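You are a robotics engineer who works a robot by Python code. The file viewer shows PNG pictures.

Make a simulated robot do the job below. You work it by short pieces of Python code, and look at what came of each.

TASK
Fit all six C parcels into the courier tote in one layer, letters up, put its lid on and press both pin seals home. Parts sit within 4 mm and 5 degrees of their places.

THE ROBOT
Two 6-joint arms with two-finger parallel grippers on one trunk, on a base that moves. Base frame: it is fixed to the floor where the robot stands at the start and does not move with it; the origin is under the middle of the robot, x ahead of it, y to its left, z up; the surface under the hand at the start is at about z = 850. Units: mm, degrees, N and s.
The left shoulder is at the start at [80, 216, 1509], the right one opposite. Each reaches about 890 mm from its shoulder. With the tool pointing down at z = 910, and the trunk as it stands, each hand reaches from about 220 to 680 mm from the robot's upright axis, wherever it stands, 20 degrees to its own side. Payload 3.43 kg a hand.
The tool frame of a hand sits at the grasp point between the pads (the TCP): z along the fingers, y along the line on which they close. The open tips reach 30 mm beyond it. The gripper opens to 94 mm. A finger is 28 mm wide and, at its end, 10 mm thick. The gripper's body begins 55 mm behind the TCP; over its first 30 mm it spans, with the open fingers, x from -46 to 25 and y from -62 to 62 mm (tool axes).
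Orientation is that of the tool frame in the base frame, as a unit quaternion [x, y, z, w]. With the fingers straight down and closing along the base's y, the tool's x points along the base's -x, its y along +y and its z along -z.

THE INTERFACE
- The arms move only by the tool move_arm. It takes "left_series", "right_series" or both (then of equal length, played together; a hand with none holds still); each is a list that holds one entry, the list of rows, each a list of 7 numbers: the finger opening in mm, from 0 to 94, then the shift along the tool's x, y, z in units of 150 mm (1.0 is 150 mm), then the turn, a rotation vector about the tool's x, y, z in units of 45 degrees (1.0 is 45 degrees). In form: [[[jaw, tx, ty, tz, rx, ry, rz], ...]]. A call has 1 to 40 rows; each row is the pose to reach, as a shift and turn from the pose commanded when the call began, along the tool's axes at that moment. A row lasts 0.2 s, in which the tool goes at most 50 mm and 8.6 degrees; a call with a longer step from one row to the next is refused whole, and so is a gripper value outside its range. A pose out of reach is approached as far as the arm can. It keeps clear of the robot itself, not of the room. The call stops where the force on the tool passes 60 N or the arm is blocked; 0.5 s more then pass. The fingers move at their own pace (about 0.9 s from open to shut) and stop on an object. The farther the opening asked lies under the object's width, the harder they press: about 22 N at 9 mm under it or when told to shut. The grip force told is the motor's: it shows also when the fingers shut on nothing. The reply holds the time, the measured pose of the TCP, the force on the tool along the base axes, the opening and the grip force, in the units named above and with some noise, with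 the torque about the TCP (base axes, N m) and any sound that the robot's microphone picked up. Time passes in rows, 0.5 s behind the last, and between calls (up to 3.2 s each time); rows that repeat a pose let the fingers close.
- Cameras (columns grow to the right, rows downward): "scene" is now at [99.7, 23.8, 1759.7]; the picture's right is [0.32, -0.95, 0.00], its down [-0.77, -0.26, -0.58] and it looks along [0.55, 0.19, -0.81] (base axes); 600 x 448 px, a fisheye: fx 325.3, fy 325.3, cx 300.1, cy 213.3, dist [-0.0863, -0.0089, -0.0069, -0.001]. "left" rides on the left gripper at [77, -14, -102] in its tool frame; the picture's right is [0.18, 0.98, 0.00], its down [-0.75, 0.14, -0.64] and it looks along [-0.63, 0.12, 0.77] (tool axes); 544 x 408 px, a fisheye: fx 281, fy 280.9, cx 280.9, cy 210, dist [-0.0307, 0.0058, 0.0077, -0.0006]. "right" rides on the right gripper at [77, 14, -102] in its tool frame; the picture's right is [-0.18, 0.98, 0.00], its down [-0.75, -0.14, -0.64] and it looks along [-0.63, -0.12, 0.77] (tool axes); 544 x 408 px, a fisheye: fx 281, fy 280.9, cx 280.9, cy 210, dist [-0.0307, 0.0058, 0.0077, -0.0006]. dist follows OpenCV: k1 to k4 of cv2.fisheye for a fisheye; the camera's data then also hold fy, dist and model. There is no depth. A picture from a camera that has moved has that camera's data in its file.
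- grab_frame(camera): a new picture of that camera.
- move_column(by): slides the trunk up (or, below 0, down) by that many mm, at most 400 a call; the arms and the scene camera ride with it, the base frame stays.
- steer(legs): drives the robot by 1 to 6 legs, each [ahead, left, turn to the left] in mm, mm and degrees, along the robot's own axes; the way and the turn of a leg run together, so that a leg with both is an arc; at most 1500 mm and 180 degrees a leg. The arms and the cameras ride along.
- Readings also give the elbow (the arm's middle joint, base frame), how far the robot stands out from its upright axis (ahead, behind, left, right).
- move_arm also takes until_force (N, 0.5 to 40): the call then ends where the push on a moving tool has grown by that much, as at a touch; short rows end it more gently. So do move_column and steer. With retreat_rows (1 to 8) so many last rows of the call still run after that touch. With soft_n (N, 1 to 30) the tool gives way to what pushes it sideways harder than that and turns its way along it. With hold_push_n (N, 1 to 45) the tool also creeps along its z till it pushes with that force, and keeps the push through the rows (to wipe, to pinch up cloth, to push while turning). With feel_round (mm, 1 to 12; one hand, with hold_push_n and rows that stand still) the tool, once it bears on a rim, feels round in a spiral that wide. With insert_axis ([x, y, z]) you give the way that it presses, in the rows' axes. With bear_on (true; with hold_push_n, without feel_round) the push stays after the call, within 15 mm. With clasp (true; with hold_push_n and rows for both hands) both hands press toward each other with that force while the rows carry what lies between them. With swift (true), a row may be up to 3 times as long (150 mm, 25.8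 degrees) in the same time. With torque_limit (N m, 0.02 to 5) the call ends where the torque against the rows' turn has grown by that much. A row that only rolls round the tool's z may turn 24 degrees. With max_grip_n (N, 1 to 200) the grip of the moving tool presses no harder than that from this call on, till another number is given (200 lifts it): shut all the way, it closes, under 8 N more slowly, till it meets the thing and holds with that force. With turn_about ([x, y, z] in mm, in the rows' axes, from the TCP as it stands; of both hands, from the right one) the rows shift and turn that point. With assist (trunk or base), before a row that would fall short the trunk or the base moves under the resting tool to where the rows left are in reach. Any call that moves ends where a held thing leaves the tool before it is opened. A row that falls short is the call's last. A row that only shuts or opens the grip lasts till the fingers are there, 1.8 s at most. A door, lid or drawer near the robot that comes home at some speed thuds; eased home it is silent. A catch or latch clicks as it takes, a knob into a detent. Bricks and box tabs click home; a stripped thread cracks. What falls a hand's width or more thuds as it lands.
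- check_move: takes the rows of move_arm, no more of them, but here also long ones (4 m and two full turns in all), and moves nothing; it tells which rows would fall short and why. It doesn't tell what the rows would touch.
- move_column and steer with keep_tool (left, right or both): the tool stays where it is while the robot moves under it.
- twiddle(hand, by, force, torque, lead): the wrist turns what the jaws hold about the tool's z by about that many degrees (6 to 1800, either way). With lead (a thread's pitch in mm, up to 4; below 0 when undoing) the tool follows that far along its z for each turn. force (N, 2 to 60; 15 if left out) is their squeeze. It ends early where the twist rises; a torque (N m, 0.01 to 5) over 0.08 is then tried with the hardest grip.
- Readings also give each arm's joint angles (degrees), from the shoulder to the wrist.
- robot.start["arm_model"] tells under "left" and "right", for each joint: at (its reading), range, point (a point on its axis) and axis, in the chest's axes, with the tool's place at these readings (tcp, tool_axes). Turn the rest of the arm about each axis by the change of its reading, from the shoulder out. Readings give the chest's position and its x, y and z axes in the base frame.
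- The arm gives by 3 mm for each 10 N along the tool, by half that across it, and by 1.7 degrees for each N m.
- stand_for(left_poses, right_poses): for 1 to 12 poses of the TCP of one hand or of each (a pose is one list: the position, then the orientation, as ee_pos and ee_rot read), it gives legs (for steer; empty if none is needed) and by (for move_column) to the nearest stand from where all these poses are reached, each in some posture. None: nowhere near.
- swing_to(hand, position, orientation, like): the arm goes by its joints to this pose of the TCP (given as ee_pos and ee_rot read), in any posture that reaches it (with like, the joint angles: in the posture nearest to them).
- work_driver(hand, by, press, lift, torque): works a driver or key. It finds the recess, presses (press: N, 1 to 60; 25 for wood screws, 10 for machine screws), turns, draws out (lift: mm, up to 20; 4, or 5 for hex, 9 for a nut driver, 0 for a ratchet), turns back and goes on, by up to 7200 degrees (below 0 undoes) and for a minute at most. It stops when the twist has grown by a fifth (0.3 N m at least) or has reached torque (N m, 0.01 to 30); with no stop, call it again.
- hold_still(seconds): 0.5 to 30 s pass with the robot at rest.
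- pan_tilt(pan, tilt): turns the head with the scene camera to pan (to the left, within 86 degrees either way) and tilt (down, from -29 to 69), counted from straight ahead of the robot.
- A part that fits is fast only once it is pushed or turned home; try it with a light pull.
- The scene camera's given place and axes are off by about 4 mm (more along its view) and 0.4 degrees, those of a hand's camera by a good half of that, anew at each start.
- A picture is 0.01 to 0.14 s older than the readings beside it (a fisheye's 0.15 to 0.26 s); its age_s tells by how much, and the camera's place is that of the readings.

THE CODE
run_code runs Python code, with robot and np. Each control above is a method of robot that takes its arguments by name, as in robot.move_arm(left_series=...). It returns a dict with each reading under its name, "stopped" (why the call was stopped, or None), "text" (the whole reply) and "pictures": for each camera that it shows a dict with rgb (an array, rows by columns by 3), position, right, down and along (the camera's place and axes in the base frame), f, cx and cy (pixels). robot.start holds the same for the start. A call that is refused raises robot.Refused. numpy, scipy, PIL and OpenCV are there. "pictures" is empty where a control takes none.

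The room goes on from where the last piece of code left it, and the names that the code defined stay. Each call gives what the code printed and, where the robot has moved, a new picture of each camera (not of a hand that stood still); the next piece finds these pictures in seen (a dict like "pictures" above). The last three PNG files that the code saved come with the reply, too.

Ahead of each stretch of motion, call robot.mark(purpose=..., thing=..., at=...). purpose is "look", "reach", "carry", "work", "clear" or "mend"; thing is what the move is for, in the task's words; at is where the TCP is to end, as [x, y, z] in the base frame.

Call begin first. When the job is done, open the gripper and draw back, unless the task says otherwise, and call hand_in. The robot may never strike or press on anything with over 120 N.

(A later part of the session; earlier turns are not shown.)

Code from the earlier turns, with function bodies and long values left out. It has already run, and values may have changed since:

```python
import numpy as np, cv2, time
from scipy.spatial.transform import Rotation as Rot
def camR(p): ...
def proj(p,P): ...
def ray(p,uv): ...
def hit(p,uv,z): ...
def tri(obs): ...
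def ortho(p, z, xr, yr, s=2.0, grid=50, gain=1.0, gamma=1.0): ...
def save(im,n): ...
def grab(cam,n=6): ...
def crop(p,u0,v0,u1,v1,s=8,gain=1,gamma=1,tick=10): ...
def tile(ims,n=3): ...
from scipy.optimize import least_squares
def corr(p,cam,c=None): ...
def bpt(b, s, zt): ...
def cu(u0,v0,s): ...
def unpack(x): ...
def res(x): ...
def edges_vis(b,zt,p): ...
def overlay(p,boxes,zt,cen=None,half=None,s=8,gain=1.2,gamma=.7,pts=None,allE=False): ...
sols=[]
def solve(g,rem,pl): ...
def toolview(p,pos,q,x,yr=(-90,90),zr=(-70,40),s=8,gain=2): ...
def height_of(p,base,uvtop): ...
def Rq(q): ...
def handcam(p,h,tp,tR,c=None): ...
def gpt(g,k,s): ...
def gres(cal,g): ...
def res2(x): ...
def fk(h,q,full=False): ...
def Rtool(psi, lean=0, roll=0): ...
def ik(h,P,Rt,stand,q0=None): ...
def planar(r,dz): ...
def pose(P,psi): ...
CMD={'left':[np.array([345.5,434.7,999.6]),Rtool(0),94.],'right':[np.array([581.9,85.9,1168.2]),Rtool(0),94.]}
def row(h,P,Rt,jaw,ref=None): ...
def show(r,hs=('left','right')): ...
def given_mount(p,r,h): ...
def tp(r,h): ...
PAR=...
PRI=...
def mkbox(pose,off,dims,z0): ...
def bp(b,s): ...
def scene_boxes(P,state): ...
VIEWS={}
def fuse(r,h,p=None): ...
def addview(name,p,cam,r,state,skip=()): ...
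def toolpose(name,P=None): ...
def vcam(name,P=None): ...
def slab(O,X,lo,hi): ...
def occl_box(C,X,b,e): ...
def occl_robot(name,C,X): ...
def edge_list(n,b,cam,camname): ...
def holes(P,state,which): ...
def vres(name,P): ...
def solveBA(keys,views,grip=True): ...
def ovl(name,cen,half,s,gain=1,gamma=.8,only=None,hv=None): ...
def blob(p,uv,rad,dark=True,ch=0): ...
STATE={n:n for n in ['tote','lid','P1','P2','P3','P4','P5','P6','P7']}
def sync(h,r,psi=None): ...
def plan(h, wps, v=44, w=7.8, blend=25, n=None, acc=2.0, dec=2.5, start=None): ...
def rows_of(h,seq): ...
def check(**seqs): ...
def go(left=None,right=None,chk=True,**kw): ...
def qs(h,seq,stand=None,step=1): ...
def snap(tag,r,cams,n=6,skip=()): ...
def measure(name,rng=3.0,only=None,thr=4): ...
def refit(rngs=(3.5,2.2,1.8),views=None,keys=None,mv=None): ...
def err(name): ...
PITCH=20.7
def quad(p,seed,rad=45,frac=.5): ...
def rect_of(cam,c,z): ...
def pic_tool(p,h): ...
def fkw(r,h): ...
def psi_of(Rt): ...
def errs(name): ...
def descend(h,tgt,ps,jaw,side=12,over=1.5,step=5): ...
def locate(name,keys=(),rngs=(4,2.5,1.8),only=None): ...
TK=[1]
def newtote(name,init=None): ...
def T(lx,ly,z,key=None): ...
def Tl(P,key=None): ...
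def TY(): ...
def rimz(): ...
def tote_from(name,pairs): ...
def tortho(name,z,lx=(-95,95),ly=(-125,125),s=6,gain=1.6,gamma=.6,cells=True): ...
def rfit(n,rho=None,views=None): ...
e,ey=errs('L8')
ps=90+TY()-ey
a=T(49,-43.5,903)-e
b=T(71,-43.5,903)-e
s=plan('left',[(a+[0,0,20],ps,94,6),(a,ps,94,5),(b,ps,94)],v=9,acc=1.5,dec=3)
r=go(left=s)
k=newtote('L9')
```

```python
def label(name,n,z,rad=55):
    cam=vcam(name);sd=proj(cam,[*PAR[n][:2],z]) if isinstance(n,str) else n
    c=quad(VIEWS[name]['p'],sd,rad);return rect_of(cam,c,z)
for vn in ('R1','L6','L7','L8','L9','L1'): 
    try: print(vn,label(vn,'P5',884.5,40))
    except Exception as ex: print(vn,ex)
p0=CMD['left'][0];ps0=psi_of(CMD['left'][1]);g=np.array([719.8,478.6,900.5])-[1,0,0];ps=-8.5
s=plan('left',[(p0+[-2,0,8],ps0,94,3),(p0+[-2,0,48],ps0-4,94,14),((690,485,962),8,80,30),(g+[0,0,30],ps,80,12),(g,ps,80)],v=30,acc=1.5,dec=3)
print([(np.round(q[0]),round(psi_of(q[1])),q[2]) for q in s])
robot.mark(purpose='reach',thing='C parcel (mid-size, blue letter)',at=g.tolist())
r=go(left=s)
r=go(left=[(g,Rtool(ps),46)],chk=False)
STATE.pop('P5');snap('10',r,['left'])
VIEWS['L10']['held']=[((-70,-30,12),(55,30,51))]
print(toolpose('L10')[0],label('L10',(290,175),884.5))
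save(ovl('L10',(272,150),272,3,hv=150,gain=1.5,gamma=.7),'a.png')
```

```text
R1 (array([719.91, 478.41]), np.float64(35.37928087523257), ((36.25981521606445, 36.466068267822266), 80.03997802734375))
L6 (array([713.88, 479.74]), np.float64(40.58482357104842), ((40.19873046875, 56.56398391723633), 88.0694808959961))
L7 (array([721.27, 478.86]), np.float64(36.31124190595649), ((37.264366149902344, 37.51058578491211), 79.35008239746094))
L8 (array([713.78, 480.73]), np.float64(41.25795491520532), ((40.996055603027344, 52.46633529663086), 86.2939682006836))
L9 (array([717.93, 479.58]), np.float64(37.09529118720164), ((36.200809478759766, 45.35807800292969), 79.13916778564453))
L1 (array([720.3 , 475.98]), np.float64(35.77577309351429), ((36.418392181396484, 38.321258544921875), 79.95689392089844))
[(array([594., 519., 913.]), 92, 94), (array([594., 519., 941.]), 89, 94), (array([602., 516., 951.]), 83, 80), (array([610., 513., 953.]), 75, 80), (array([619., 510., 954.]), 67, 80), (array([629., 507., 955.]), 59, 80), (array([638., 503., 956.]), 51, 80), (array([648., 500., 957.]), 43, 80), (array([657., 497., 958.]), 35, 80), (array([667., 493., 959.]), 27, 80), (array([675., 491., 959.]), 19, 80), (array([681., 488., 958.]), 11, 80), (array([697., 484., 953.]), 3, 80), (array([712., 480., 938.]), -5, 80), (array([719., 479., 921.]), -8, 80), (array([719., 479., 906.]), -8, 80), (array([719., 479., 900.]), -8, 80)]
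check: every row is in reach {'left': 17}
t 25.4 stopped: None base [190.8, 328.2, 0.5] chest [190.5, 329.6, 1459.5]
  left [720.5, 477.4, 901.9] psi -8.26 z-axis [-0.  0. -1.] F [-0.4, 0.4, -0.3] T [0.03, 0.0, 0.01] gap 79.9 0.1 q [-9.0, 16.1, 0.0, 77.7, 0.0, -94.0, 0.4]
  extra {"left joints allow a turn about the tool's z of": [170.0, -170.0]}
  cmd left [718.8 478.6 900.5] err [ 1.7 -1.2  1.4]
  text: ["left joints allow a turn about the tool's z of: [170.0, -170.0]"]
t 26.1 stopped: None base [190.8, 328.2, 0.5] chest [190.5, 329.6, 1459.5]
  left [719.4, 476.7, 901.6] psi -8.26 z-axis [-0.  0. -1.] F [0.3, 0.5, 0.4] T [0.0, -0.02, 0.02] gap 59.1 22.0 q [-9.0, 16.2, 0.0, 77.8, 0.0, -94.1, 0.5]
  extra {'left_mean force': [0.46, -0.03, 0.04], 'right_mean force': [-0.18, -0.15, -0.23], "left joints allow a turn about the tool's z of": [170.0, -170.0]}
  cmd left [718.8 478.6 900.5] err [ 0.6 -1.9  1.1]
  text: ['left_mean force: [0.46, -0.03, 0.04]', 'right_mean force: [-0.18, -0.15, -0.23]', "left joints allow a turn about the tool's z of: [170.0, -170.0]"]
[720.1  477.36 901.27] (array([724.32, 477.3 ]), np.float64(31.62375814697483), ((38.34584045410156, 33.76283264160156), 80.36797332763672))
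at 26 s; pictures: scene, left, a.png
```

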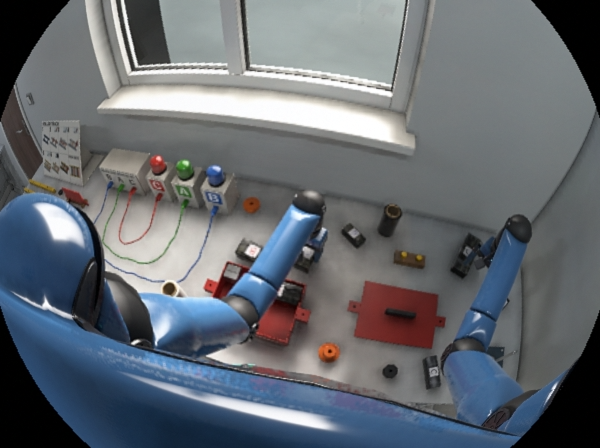

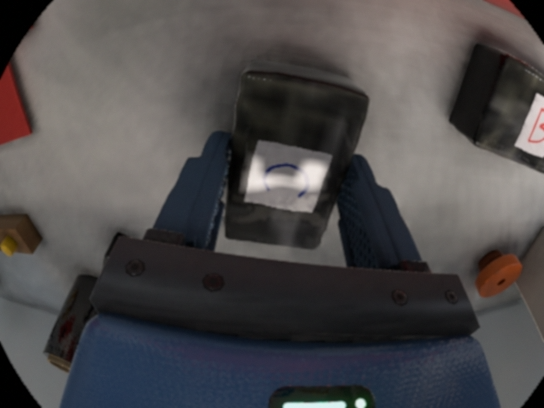

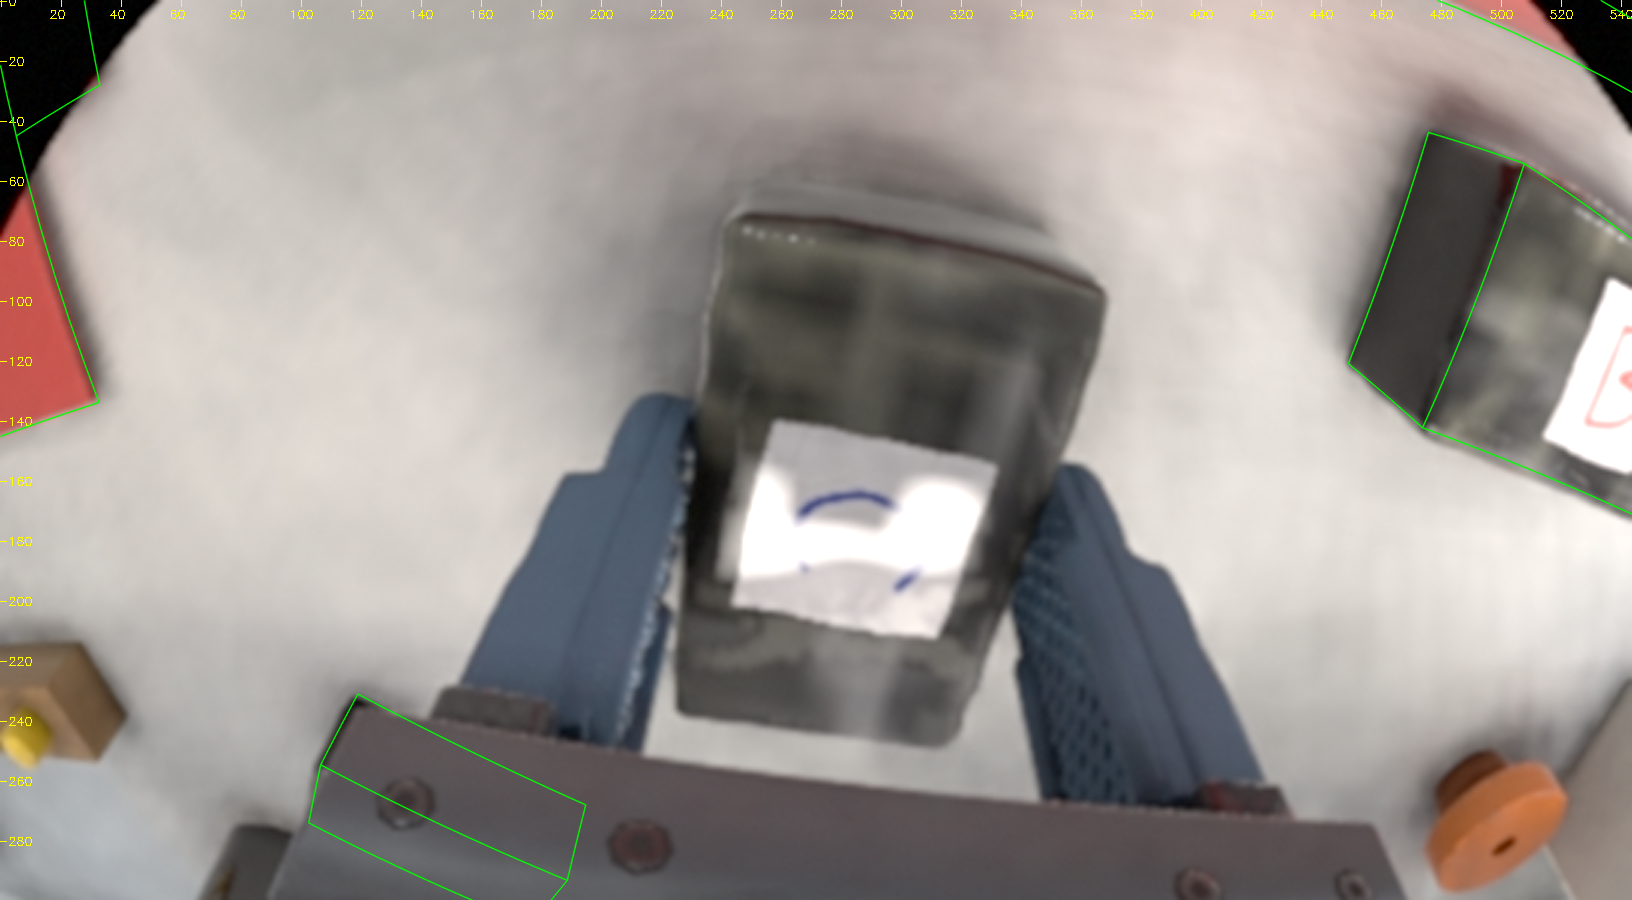

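```python
def inhand(name,uv,ztool):
    h=VIEWS[name]['cam'];q=handcam(VIEWS[name]['p'],h,np.zeros(3),np.eye(3),PAR[h]);X=hit(q,uv,ztool);return np.stack([-X[...,0],X[...,1]],-1)  # forward, left
def hortho(name,ztool,fx=(-70,70),fy=(-50,50),s=8,gain=1.8,gamma=.6):
    h=VIEWS[name]['cam'];q=handcam(VIEWS[name]['p'],h,np.zeros(3),Rtool(0),PAR[h]);return ortho(q,-ztool,fx,fy,s,10,gain,gamma)
locate('L10',only=['P7','lid'])
zt_=toolpose('L10')[0][2]-850.5;print(zt_)
print('near bottom',inhand('L10',[(262,59),(290,61),(320,68)],zt_),'far',inhand('L10',[(240,240),(270,244),(300,247.5)],zt_-34))
print('label',inhand('L10',[(257.5,139.5),(332,154.5),(312,212.5),(243.5,201)],zt_-34).mean(0))
save(tile([hortho('L10',zt_-34),hortho('L10',zt_)],2),'a.png')
hv=T(-29,-114+29.6+17,966)-[1,0,1.5];g=CMD['left'][0]
s=plan('left',[(g+[-3,0,50],-8.5,46,25),(g+[-70,3,70],-5,46,40),(hv,TY(),46)],v=36,dec=4)
robot.mark(purpose='carry',thing='C parcel (mid-size, blue letter)',at=hv.tolist())
print([np.round(q[0]) for q in s])
r=go(left=s)
snap('11',r,['left']);VIEWS['L11']['held']=[((-55,-30,14),(53,30,52))]
locate('L11')
save(ovl('L11',(272,150),272,3,hv=150,gain=1.5,gamma=.7),'b.png')
```

```text
L10 n [-0.16  3.66 -1.49 -0.6  -0.12  0.1 ] tool [719.94 481.02 899.77] local [191.96 -86.89] psi -8.19 cost 22.8/67
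49.27069670457024
near bottom [[-49.44 -21.49]
 [-50.83  -7.34]
 [-50.34   8.47]] far [[ 45.17 -18.39]
 [ 45.18  -0.82]
 [ 45.02  17.05]]
label [-0.76 -0.21]
[array([718., 479., 909.]), array([716., 479., 934.]), array([695., 480., 957.]), array([663., 481., 965.]), array([630., 483., 969.]), array([597., 485., 968.]), array([564., 487., 967.]), array([535., 489., 966.]), array([514., 491., 965.]), array([502., 492., 965.]), array([497., 492., 964.])]
check: every row is in reach {'left': 11}
t 28.8 stopped: None base [190.8, 328.2, 0.5] chest [190.4, 329.7, 1459.5]
  left [498.9, 490.3, 965.3] psi 2.29 z-axis [-0.  0. -1.] F [0.0, -0.3, -1.0] T [0.01, 0.03, -0.02] gap 58.7 22.1 q [-13.9, -17.8, 0.0, 126.7, -0.1, -108.9, 15.9]
  extra {"left joints allow a turn about the tool's z of": [180.0, -150.0]}
  cmd left [497.39 491.93 964.5 ] err [ 1.51 -1.63  0.8 ]
  text: ["left joints allow a turn about the tool's z of: [180.0, -150.0]"]
L11 n [ 1.38  2.    0.34 -0.02 -0.07 -0.1 ] tool [501.6  493.07 965.52] local [-25.75 -66.38] psi 2.13 cost 46.0/151
at 29 s; pictures: scene, left, a.png, b.png
```

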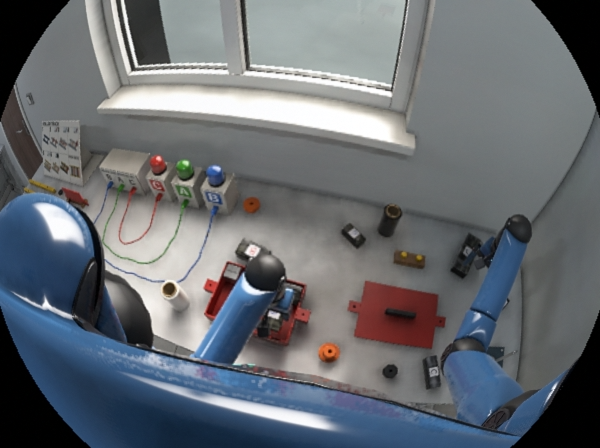

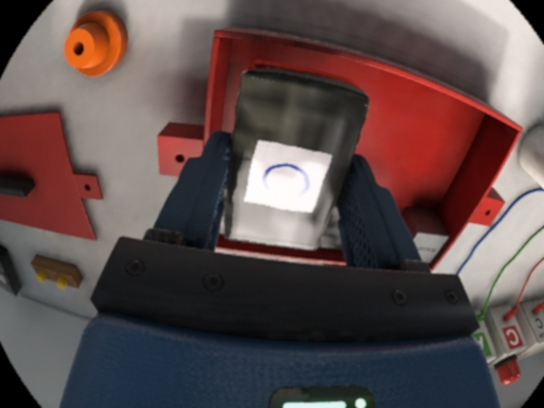

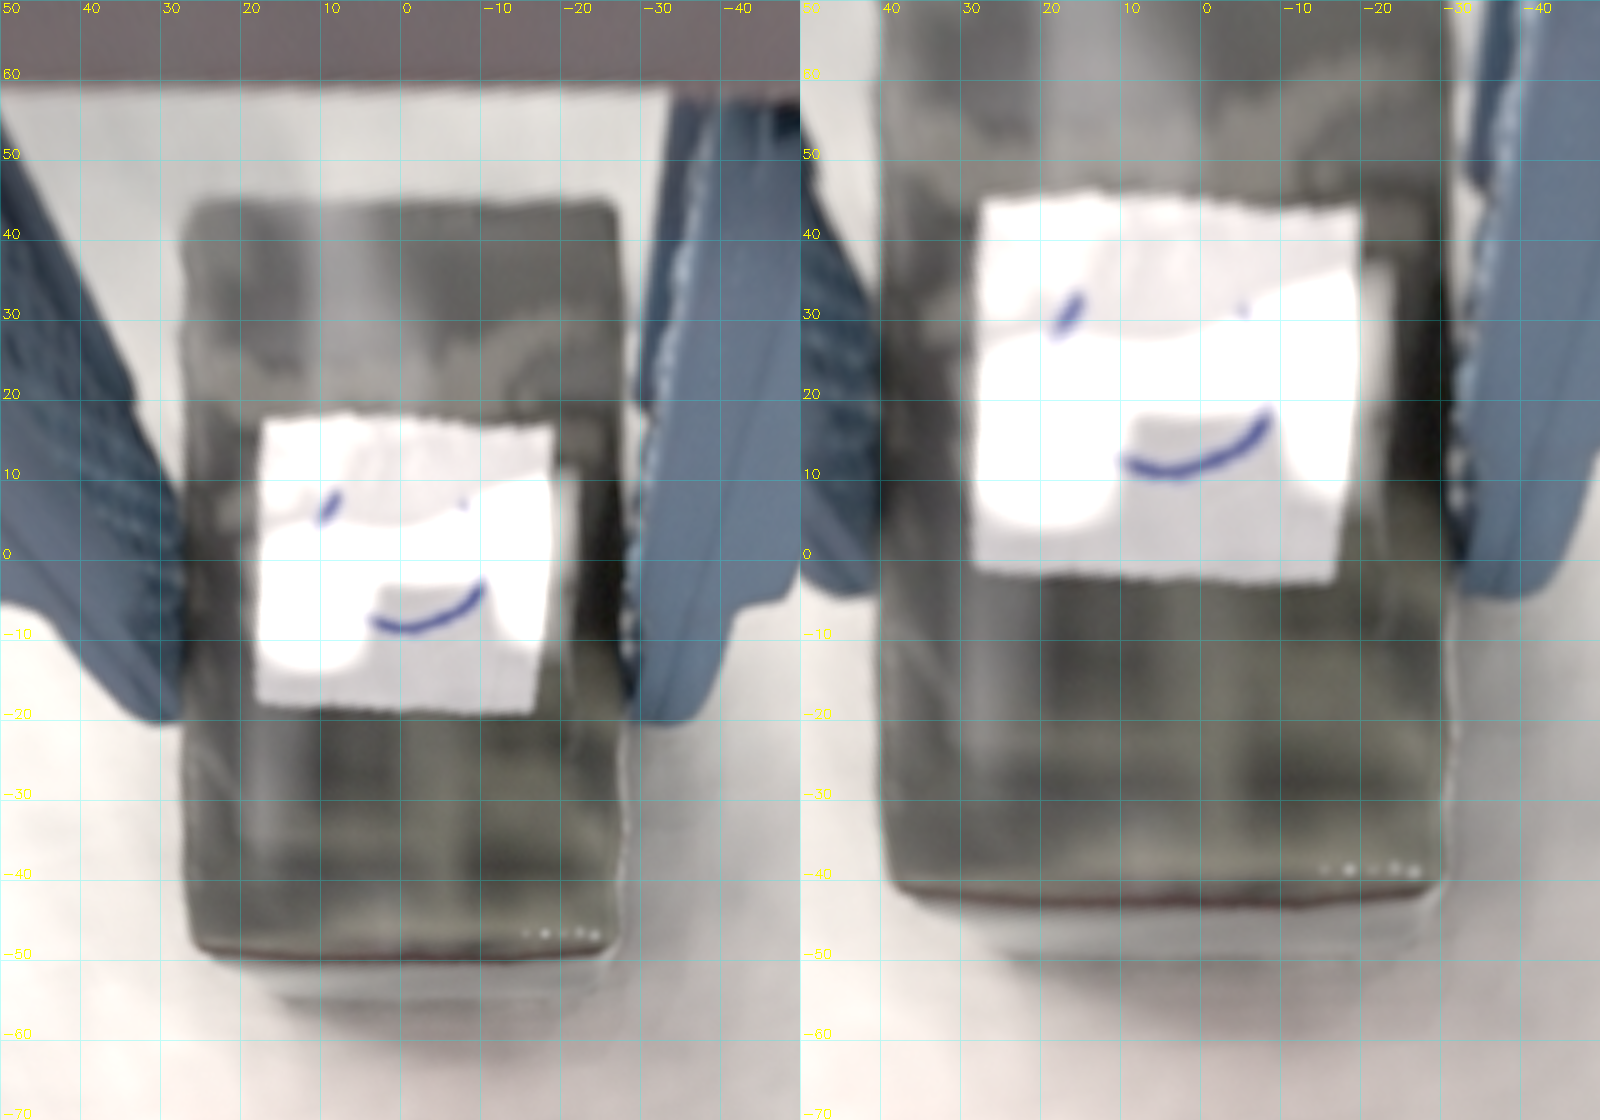

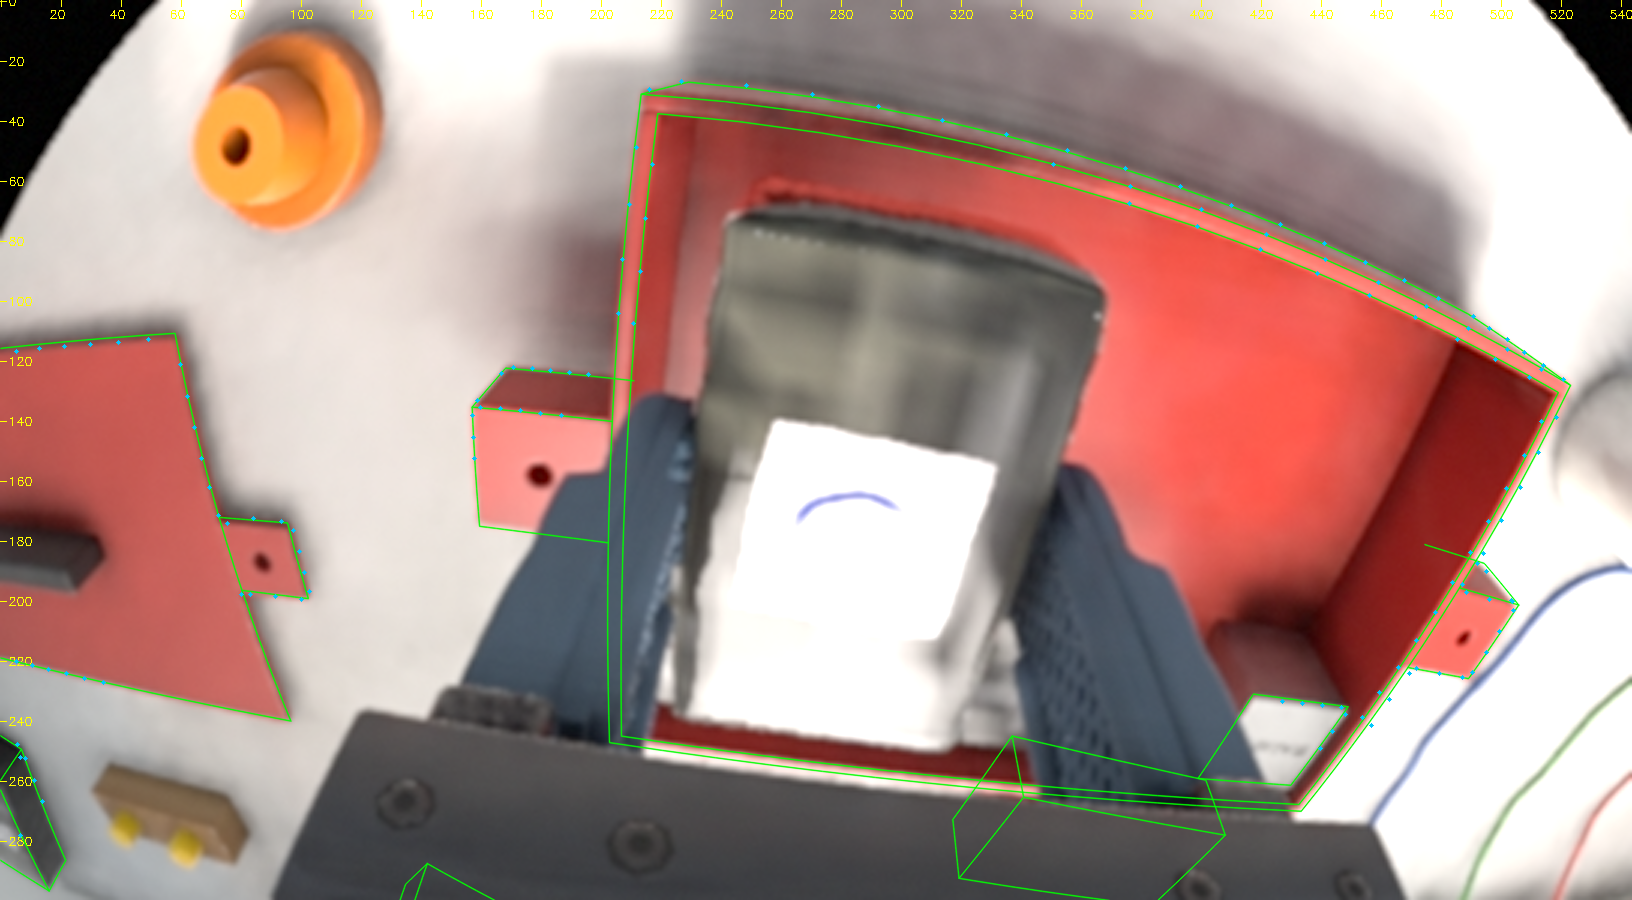

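```python
p0=CMD['left'][0].copy();ps=psi_of(CMD['left'][1])
zs=[-4,-9,-14,-19,-24,-29,-34,-39,-44,-49,-53,-56,-58,-59.5,-61]
dx=[-1,-1.5,-1.5,-2,-2.6]+[-2.7]*10
s=[(p0+[a,0,z],Rtool(ps),46) for a,z in zip(dx,zs)]
robot.mark(purpose='carry',thing='C parcel (mid-size, blue letter)',at=s[-1][0].tolist())
r=go(left=s,until_force=3.5)
if r['stopped']: CMD['left'][0][:2]=s[-1][0][:2];CMD['left'][0][2]-=1
snap('12',r,['left']);VIEWS['L12']['held']=[((-55,-30,14),(53,30,52))]
k=newtote('L12');locate('L12',[k]);print(k,PAR[k])
save(ovl('L12',(272,150),272,3,hv=150,gain=1.5,gamma=.7),'b.png')
```

```text
check: every row is in reach {'left': 15}
t 32.2 stopped: stopped in row 15 (left hand): the force on the tool changed by as much as was asked; the commanded pose now lies on the row's line, as far along as the tool got base [190.9, 328.3, 0.5] chest [190.8, 330.0, 1459.5]
  left [495.3, 490.6, 908.1] psi 2.29 z-axis [-0.  0. -1.] F [-0.2, -0.4, -1.0] T [0.04, 0.01, 0.0] gap 58.7 21.9 q [-14.4, -19.7, 0.0, 117.6, -0.1, -98.0, 16.4]
  extra {"left joints allow a turn about the tool's z of": [180.0, -150.0], 'stopped in row 15 (left hand)': "the force on the tool changed by as much as was asked; the commanded pose now lies on the row's line, as far along as the tool got"}
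  cmd left [495.3 490.6 908.1] err [0. 0. 0.]
  text: ["left joints allow a turn about the tool's z of: [180.0, -150.0]", "stopped in row 15 (left hand): the force on the tool changed by as much as was asked; the commanded pose now lies on the row's line, as far along as the tool got"]
L12 n [-2.37  1.17 -0.99 -0.01  0.03  0.02] tool [494.02 491.81 907.  ] local [-30.57 -67.62] psi 2.24 cost 24.8/104
tote4 [522.05 560.52   2.14]
at 32 s; pictures: scene, left, b.png
```

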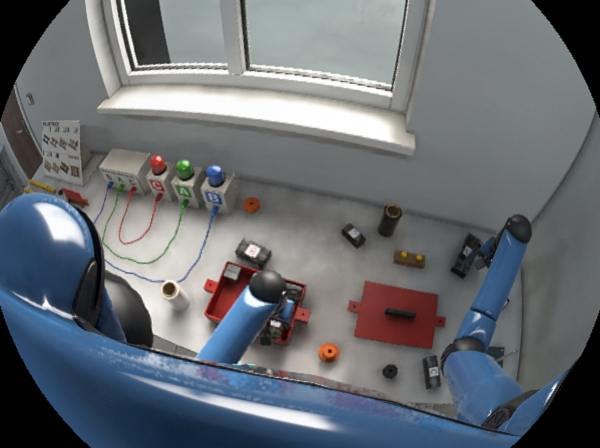

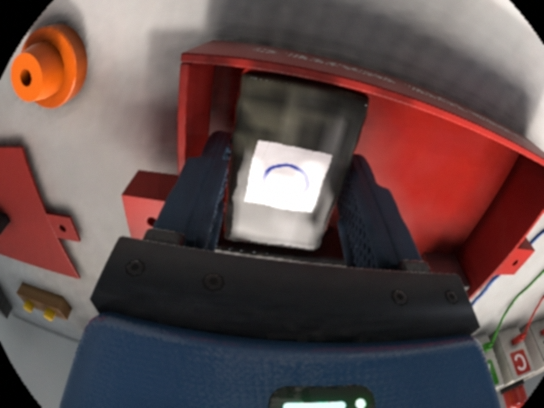

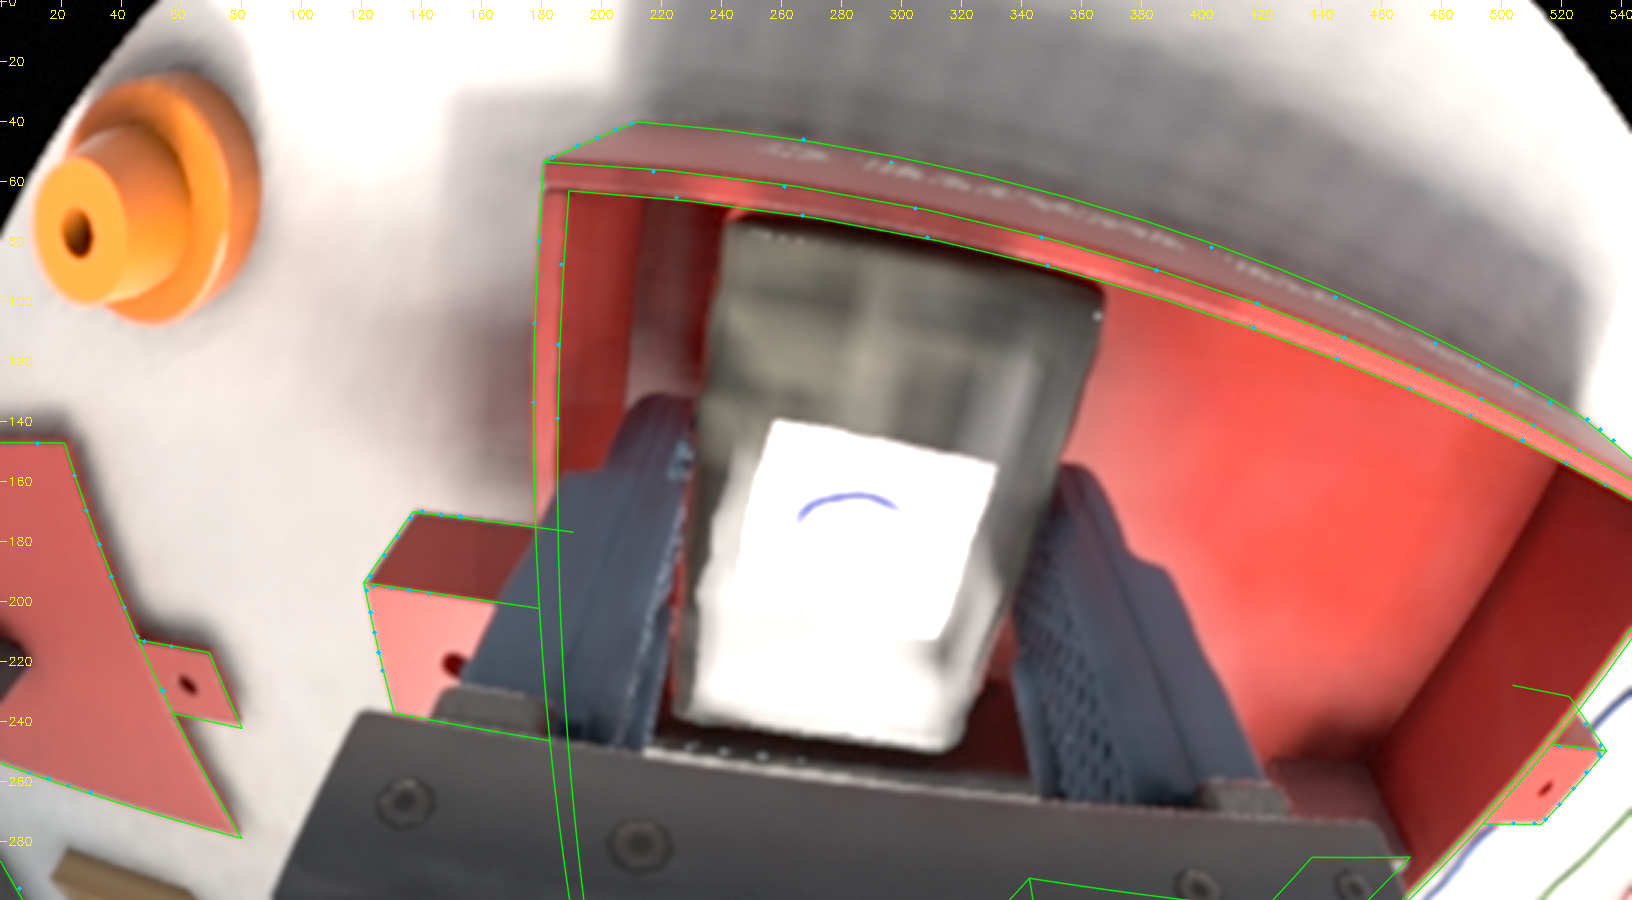

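```python
def straddle(h,name,rel,top_l,end_l,zpush,thing,wide=94,ztop=938):
    e,ey=errs(name);print('e',e,ey)
    p0=CMD[h][0]-[0,0,.8];R_=CMD[h][1];j0=CMD[h][2];top=T(*top_l,ztop)-e;up=np.r_[p0[:2],top[2]]
    s=[(p0,R_,j0),(p0,R_,rel),(p0+(up-p0)*.25,R_,rel),(p0+(up-p0)*.7,R_,rel),(up+(top-up)*.05,R_,rel),(up+(top-up)*.4,R_,rel),(up+(top-up)*.8,R_,rel),(top,R_,wide)]
    b=T(*end_l,zpush)-e;a=np.r_[top[:2],b[2]]
    robot.mark(purpose='work',thing=thing,at=b.tolist())
    r=go(**{h:s})
    assert r[h+'_finger_gap']>wide-8,'fingers not yet open'
    s=plan(h,[(a,R_,wide,5),(b,R_,wide)],v=9,acc=1.5,dec=3)
    return go(**{h:s})
CMD['left'][0]=np.array([494.7,491.9,906.5])
r=straddle('left','L12',65,(-37,-81),(-37,-101.6),904,'C parcel (mid-size, blue letter): slide to the wall')
snap('13',r,['left']);VIEWS['L13']['held']=[((-58,-15,12),(52,48,52))]
k=newtote('L13');locate('L13',[k]);print(k,PAR[k])
save(ovl('L13',(272,150),272,3,hv=150,gain=1.5,gamma=.7),'a.png')
save(tortho('L13',889,(-95,40),(-125,-20),9),'b.png')
```

```text
e [-0.68 -0.09  0.5 ] 0.019465630607701012
check: every row is in reach {'left': 8}
t 34.6 stopped: None base [190.8, 328.2, 0.5] chest [190.4, 329.6, 1459.5]
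  left [488.3, 476.4, 937.5] psi 2.18 z-axis [-0.  0. -1.] F [0.1, 0.0, -0.9] T [-0.03, 0.02, 0.01] gap 93.8 0.0 q [-18.0, -19.7, 0.0, 123.0, -0.2, -103.3, 20.0]
  extra {"left joints allow a turn about the tool's z of": [190.0, -150.0]}
  cmd left [488.78 478.28 937.5 ] err [-0.48 -1.88  0.  ]
  text: ["left joints allow a turn about the tool's z of: [190.0, -150.0]"]
check: every row is in reach {'left': 8}
t 36.5 stopped: None base [190.8, 328.2, 0.5] chest [190.3, 329.7, 1459.5]
  left [489.0, 456.3, 904.6] psi 2.18 z-axis [-0.  0. -1.] F [-0.4, 0.4, 0.4] T [0.04, 0.0, 0.02] gap 93.5 0.2 q [-22.8, -18.9, 0.0, 116.6, -0.2, -97.8, 24.8]
  extra {"left joints allow a turn about the tool's z of": [190.0, -140.0]}
  cmd left [489.55 457.7  903.5 ] err [-0.55 -1.4   1.1 ]
  text: ["left joints allow a turn about the tool's z of: [190.0, -140.0]"]
L13 n [-0.87  1.55 -0.91  0.15 -0.58 -0.12] tool [489.19 458.26 904.31] local [ -37.15 -102.1 ] psi 2.01 cost 11.7/78
tote5 [522.97 561.53   1.88]
at 37 s; pictures: scene, left, a.png, b.png
```

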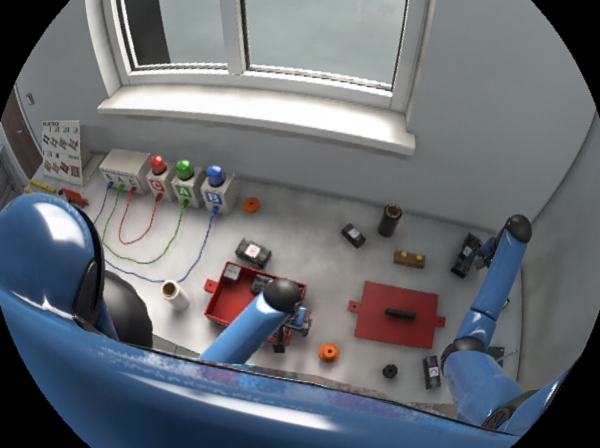

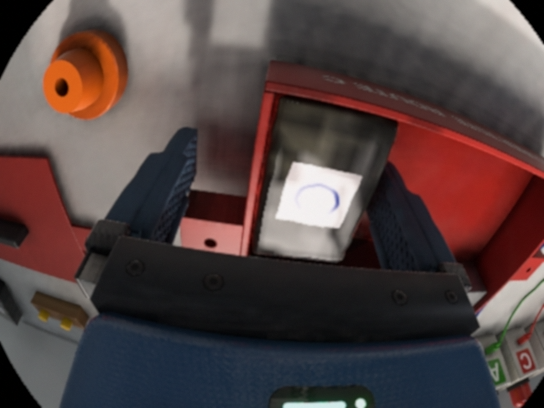

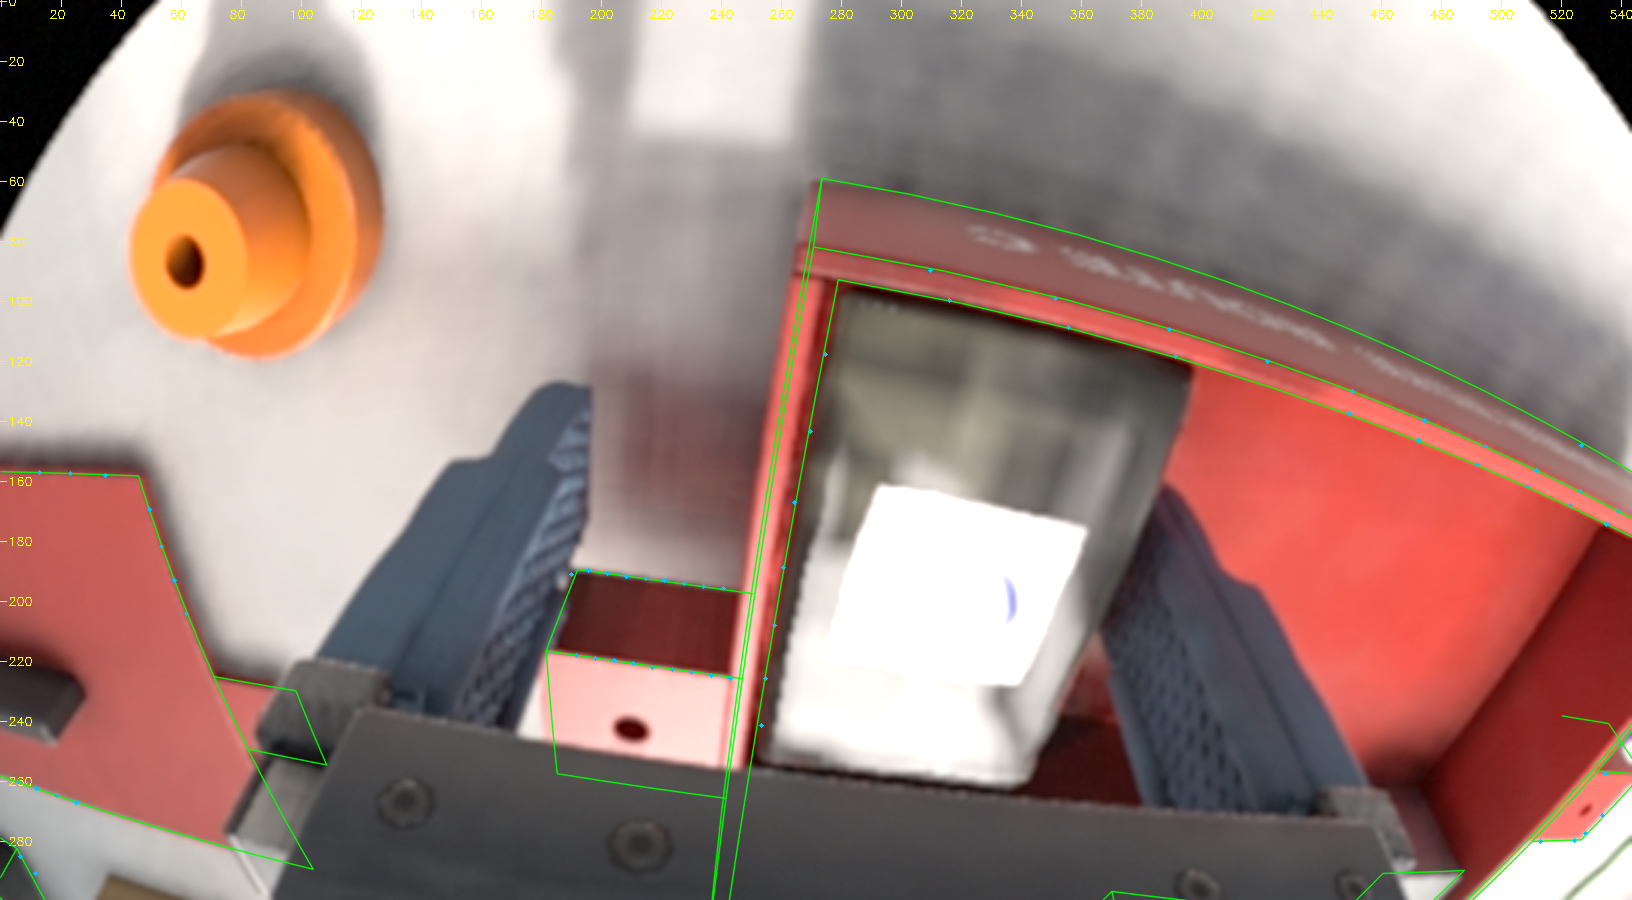

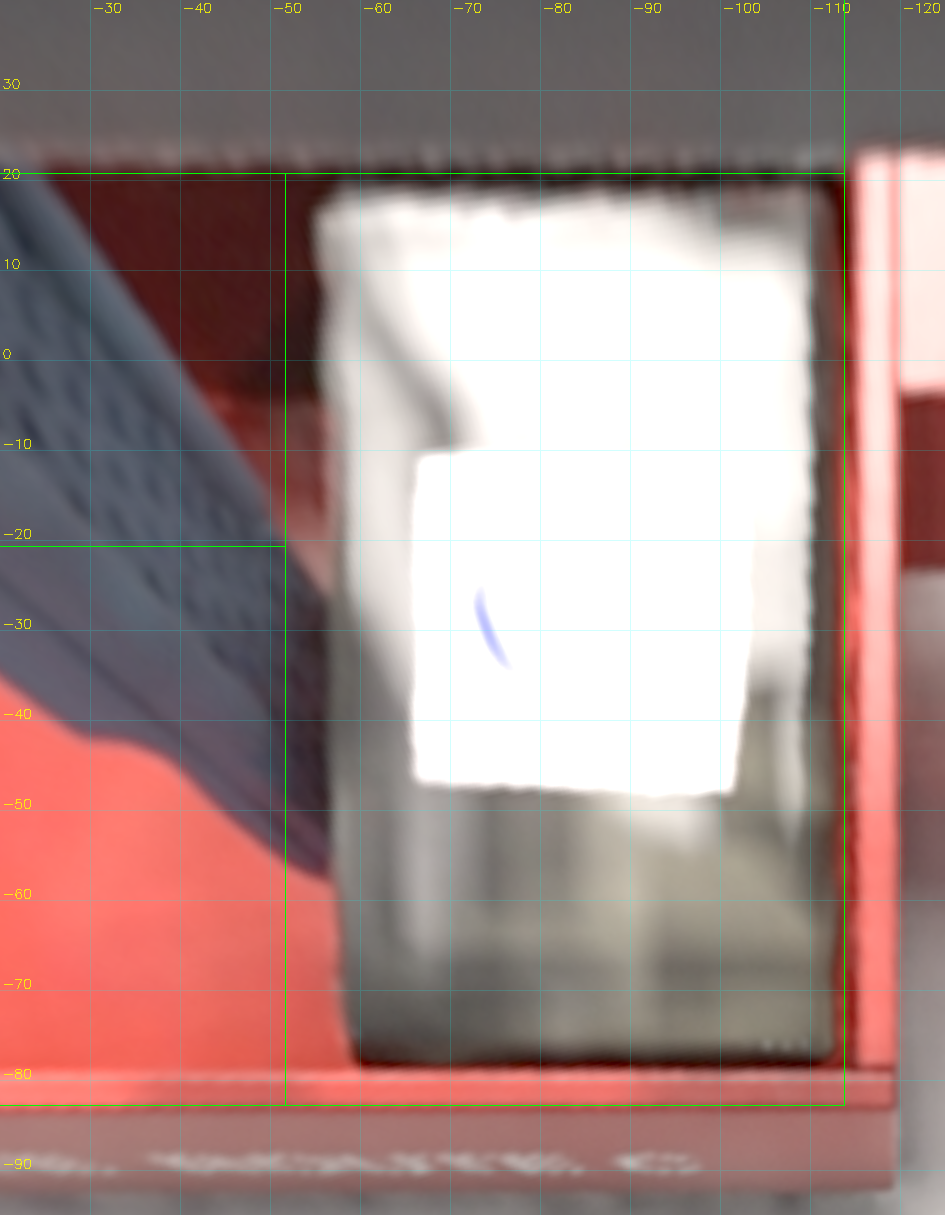

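```python
v=VIEWS['L13'];v['pts']=[('tR',blob(v['p'],(209.7,242.3),9))];v['held']=[((-58,-11,12),(52,48,52))]
PAR['n_L13'][:]=0;solveBA([STATE['tote']],['L13'],False) if False else None
v['obs']={};PRI['n_L13']=(np.zeros(6),[2.5,2.5,1.5,.2,.2,.6]);solveBA(['n_L13'],['L13'],False)
locate('L13',[STATE['tote']],rngs=(3,2,1.8));print(PAR[STATE['tote']])
save(tortho('L13',889,(-95,40),(-125,-20),9,gain=1,gamma=.8),'b.png')
save(ovl('L13',(272,150),272,3,hv=150,gain=1.1,gamma=.8),'a.png')
```

```text
L13 n [-1.52  1.51 -0.84  0.09 -0.41  0.07] tool [488.53 458.22 904.39] local [ -37.21 -100.22] psi 2.20 cost 12.6/90
[522.05 559.74   2.1 ]
at 37 s; pictures: b.png, a.png
```

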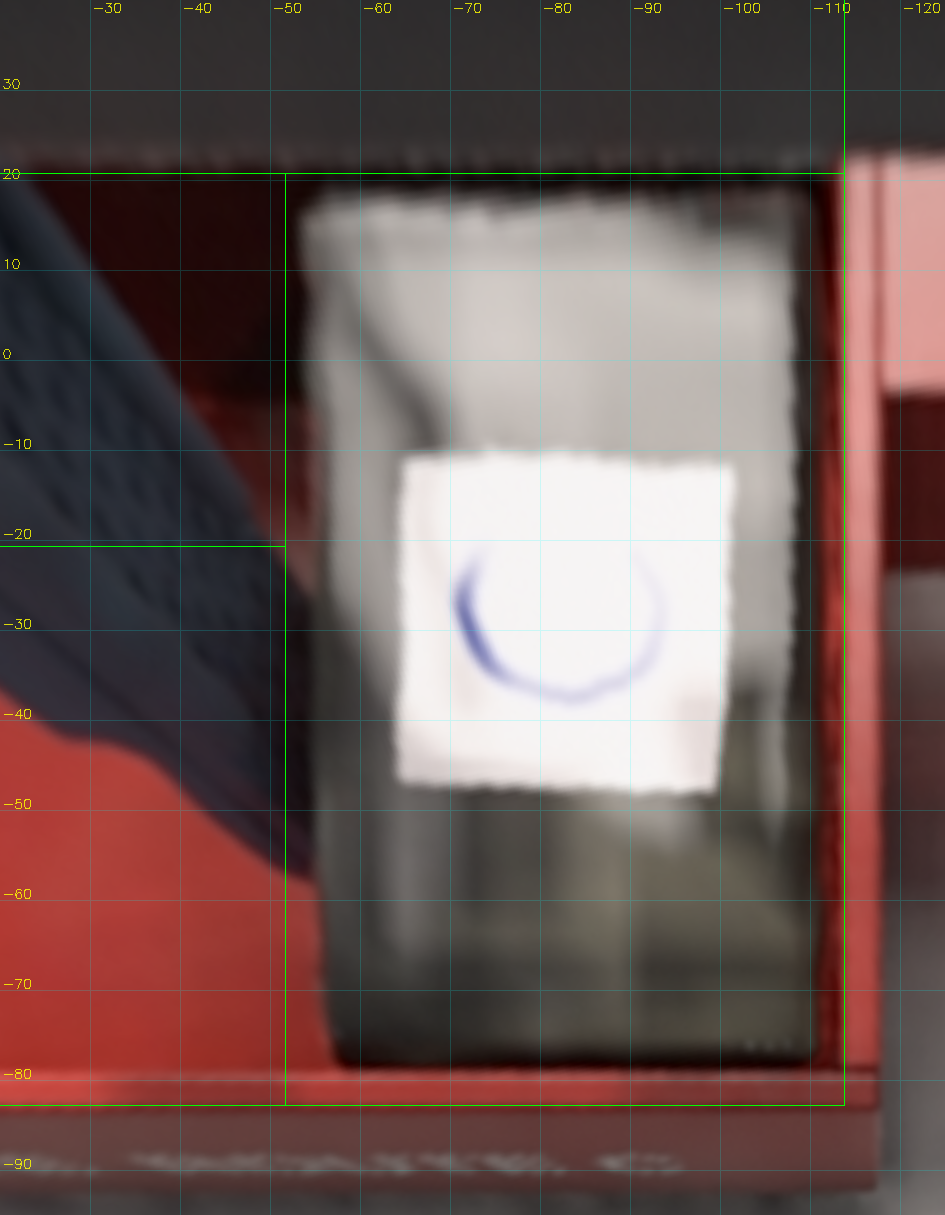

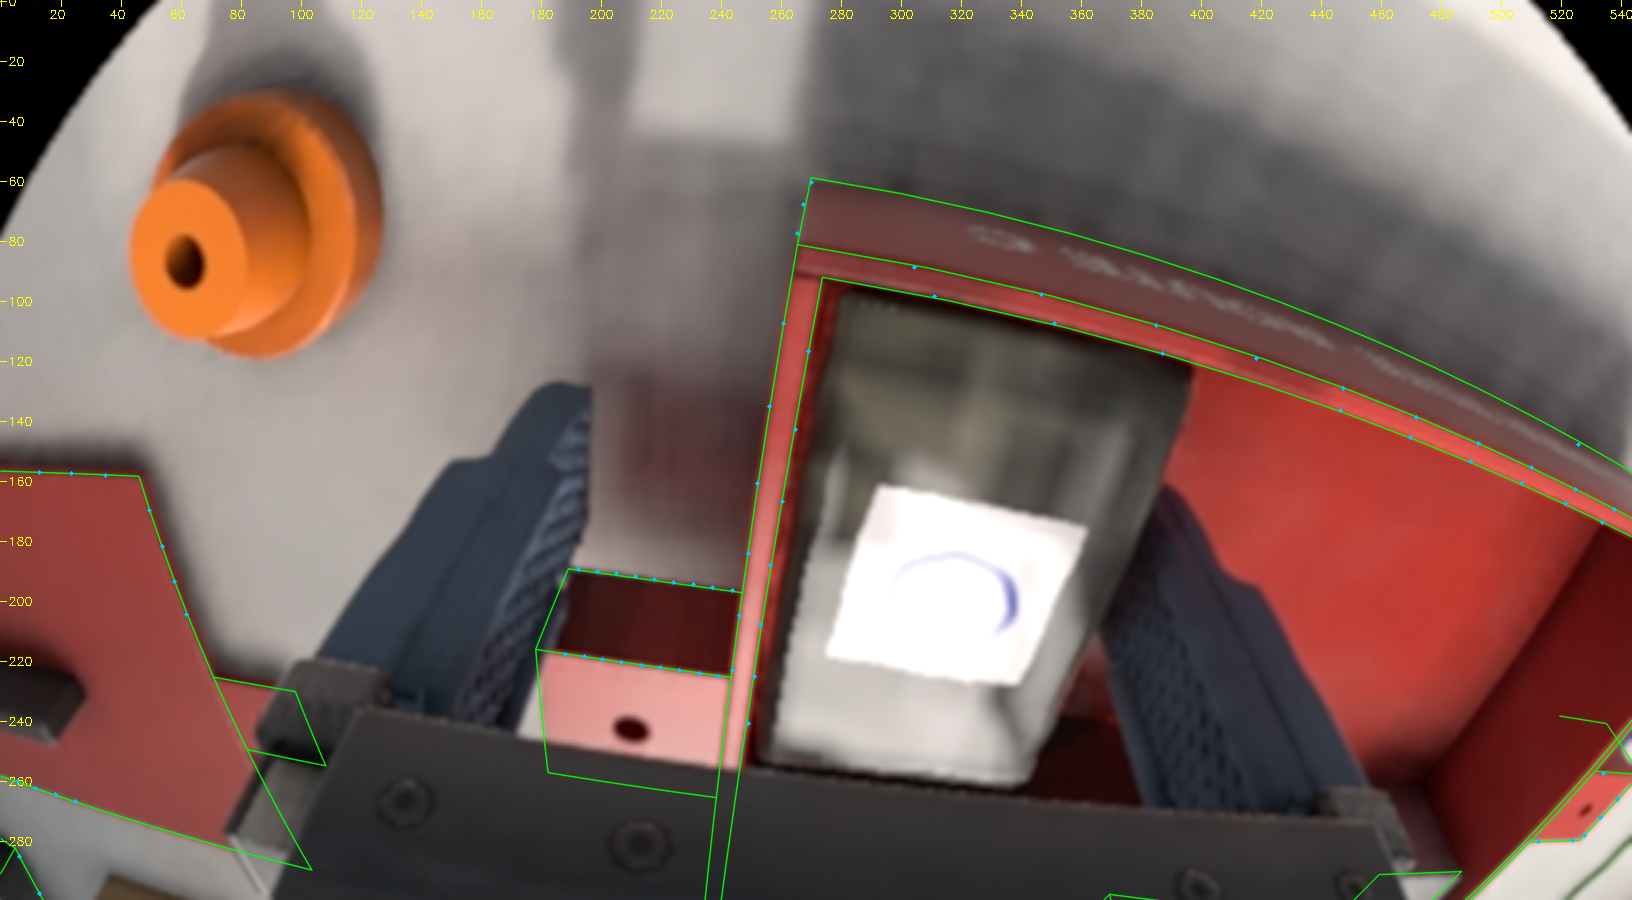

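```python
p0=CMD['left'][0].copy();R_=CMD['left'][1]
s1=[(p0+[0,-1.6,0],R_,94),(p0+[0,-1.6,0],R_,94)]
s1+=plan('left',[(p0+[0,1.5,6],R_,94,2),(p0+[0,2,62],R_,94,25),((505,640,1010),Rtool(25,10),94,80),((520,770,1035),Rtool(42,20),94)],v=40,start=[s1[-1][0],R_,94],acc=2.5)
s2=plan('right',[((795,-2,972),-18.6,94)],n=len(s1)-3)
qs('left',s1);qs('right',s2)
robot.mark(purpose='clear',thing='C parcel (mid-size, blue letter); right hand toward the longest C parcel',at=[520,770,1035])
r=go(left=s1,right=s2)
snap('14',r,['right','scene'])
robot.mark(purpose='reach',thing='C parcel (longest, black letter)',at=[795,-2,972])
r=robot.steer(legs=[[0,0,24.5]],keep_tool='right');show(r)
```

```text
left q min [ -23.  -21.  116.   -2. -109.    0.    0.] max [ 41. -10. 135.   0. -97.  25.   0.]
right q min [  13.   23.   68.   -0. -110.    6.    0.] max [ 17.  31.  87.  -0. -99.  23.   0.]
check: every row is in reach {'left': 14, 'right': 14}
t 39.8 stopped: None base [190.8, 328.2, 0.5] chest [190.4, 329.5, 1459.5]
  left [519.2, 769.4, 1038.6] psi 41.75 z-axis [ 0.26  0.23 -0.94] F [0.3, -0.5, 0.4] T [0.02, 0.01, -0.01] gap 93.8 0.1 q [41.4, -10.0, 0.0, 131.3, -0.1, -101.3, 0.1]
  right [793.7, -3.0, 972.1] psi -18.76 z-axis [-0.01 -0.   -1.  ] F [0.4, 0.2, -1.0] T [-0.04, 0.01, 0.04] gap 93.8 0.1 q [13.0, 31.1, 0.0, 67.1, -0.1, -98.6, 6.1]
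  extra {"left joints allow a turn about the tool's z of": [170.0, -170.0], "right joints allow a turn about the tool's z of": [160.0, -170.0]}
  cmd left [ 520.  770. 1035.] err [-0.8 -0.6  3.6]
  cmd right [795.  -2. 972.] err [-1.3 -1.   0.1]
  text: ["left joints allow a turn about the tool's z of: [170.0, -170.0]", "right joints allow a turn about the tool's z of: [160.0, -170.0]"]
t 43.7 stopped: None base [187.0, 329.0, 25.2] chest [190.3, 329.7, 1459.5]
  left [305.6, 866.6, 1038.1] psi 66.54 z-axis [ 0.14  0.32 -0.94] F [-1.0, -0.3, 0.3] T [-0.01, 0.0, 0.02] gap 93.8 0.1 q [41.3, -10.0, 0.0, 131.4, -0.1, -101.2, 0.1]
  right [795.7, 0.0, 971.4] psi -18.19 z-axis [-0.01  0.   -1.  ] F [0.5, -0.2, -0.1] T [-0.03, 0.01, -0.02] gap 93.8 0.0 q [46.1, 19.9, 0.0, 84.8, 0.0, -105.1, -2.8]
at 44 s; pictures: scene, right, left
```

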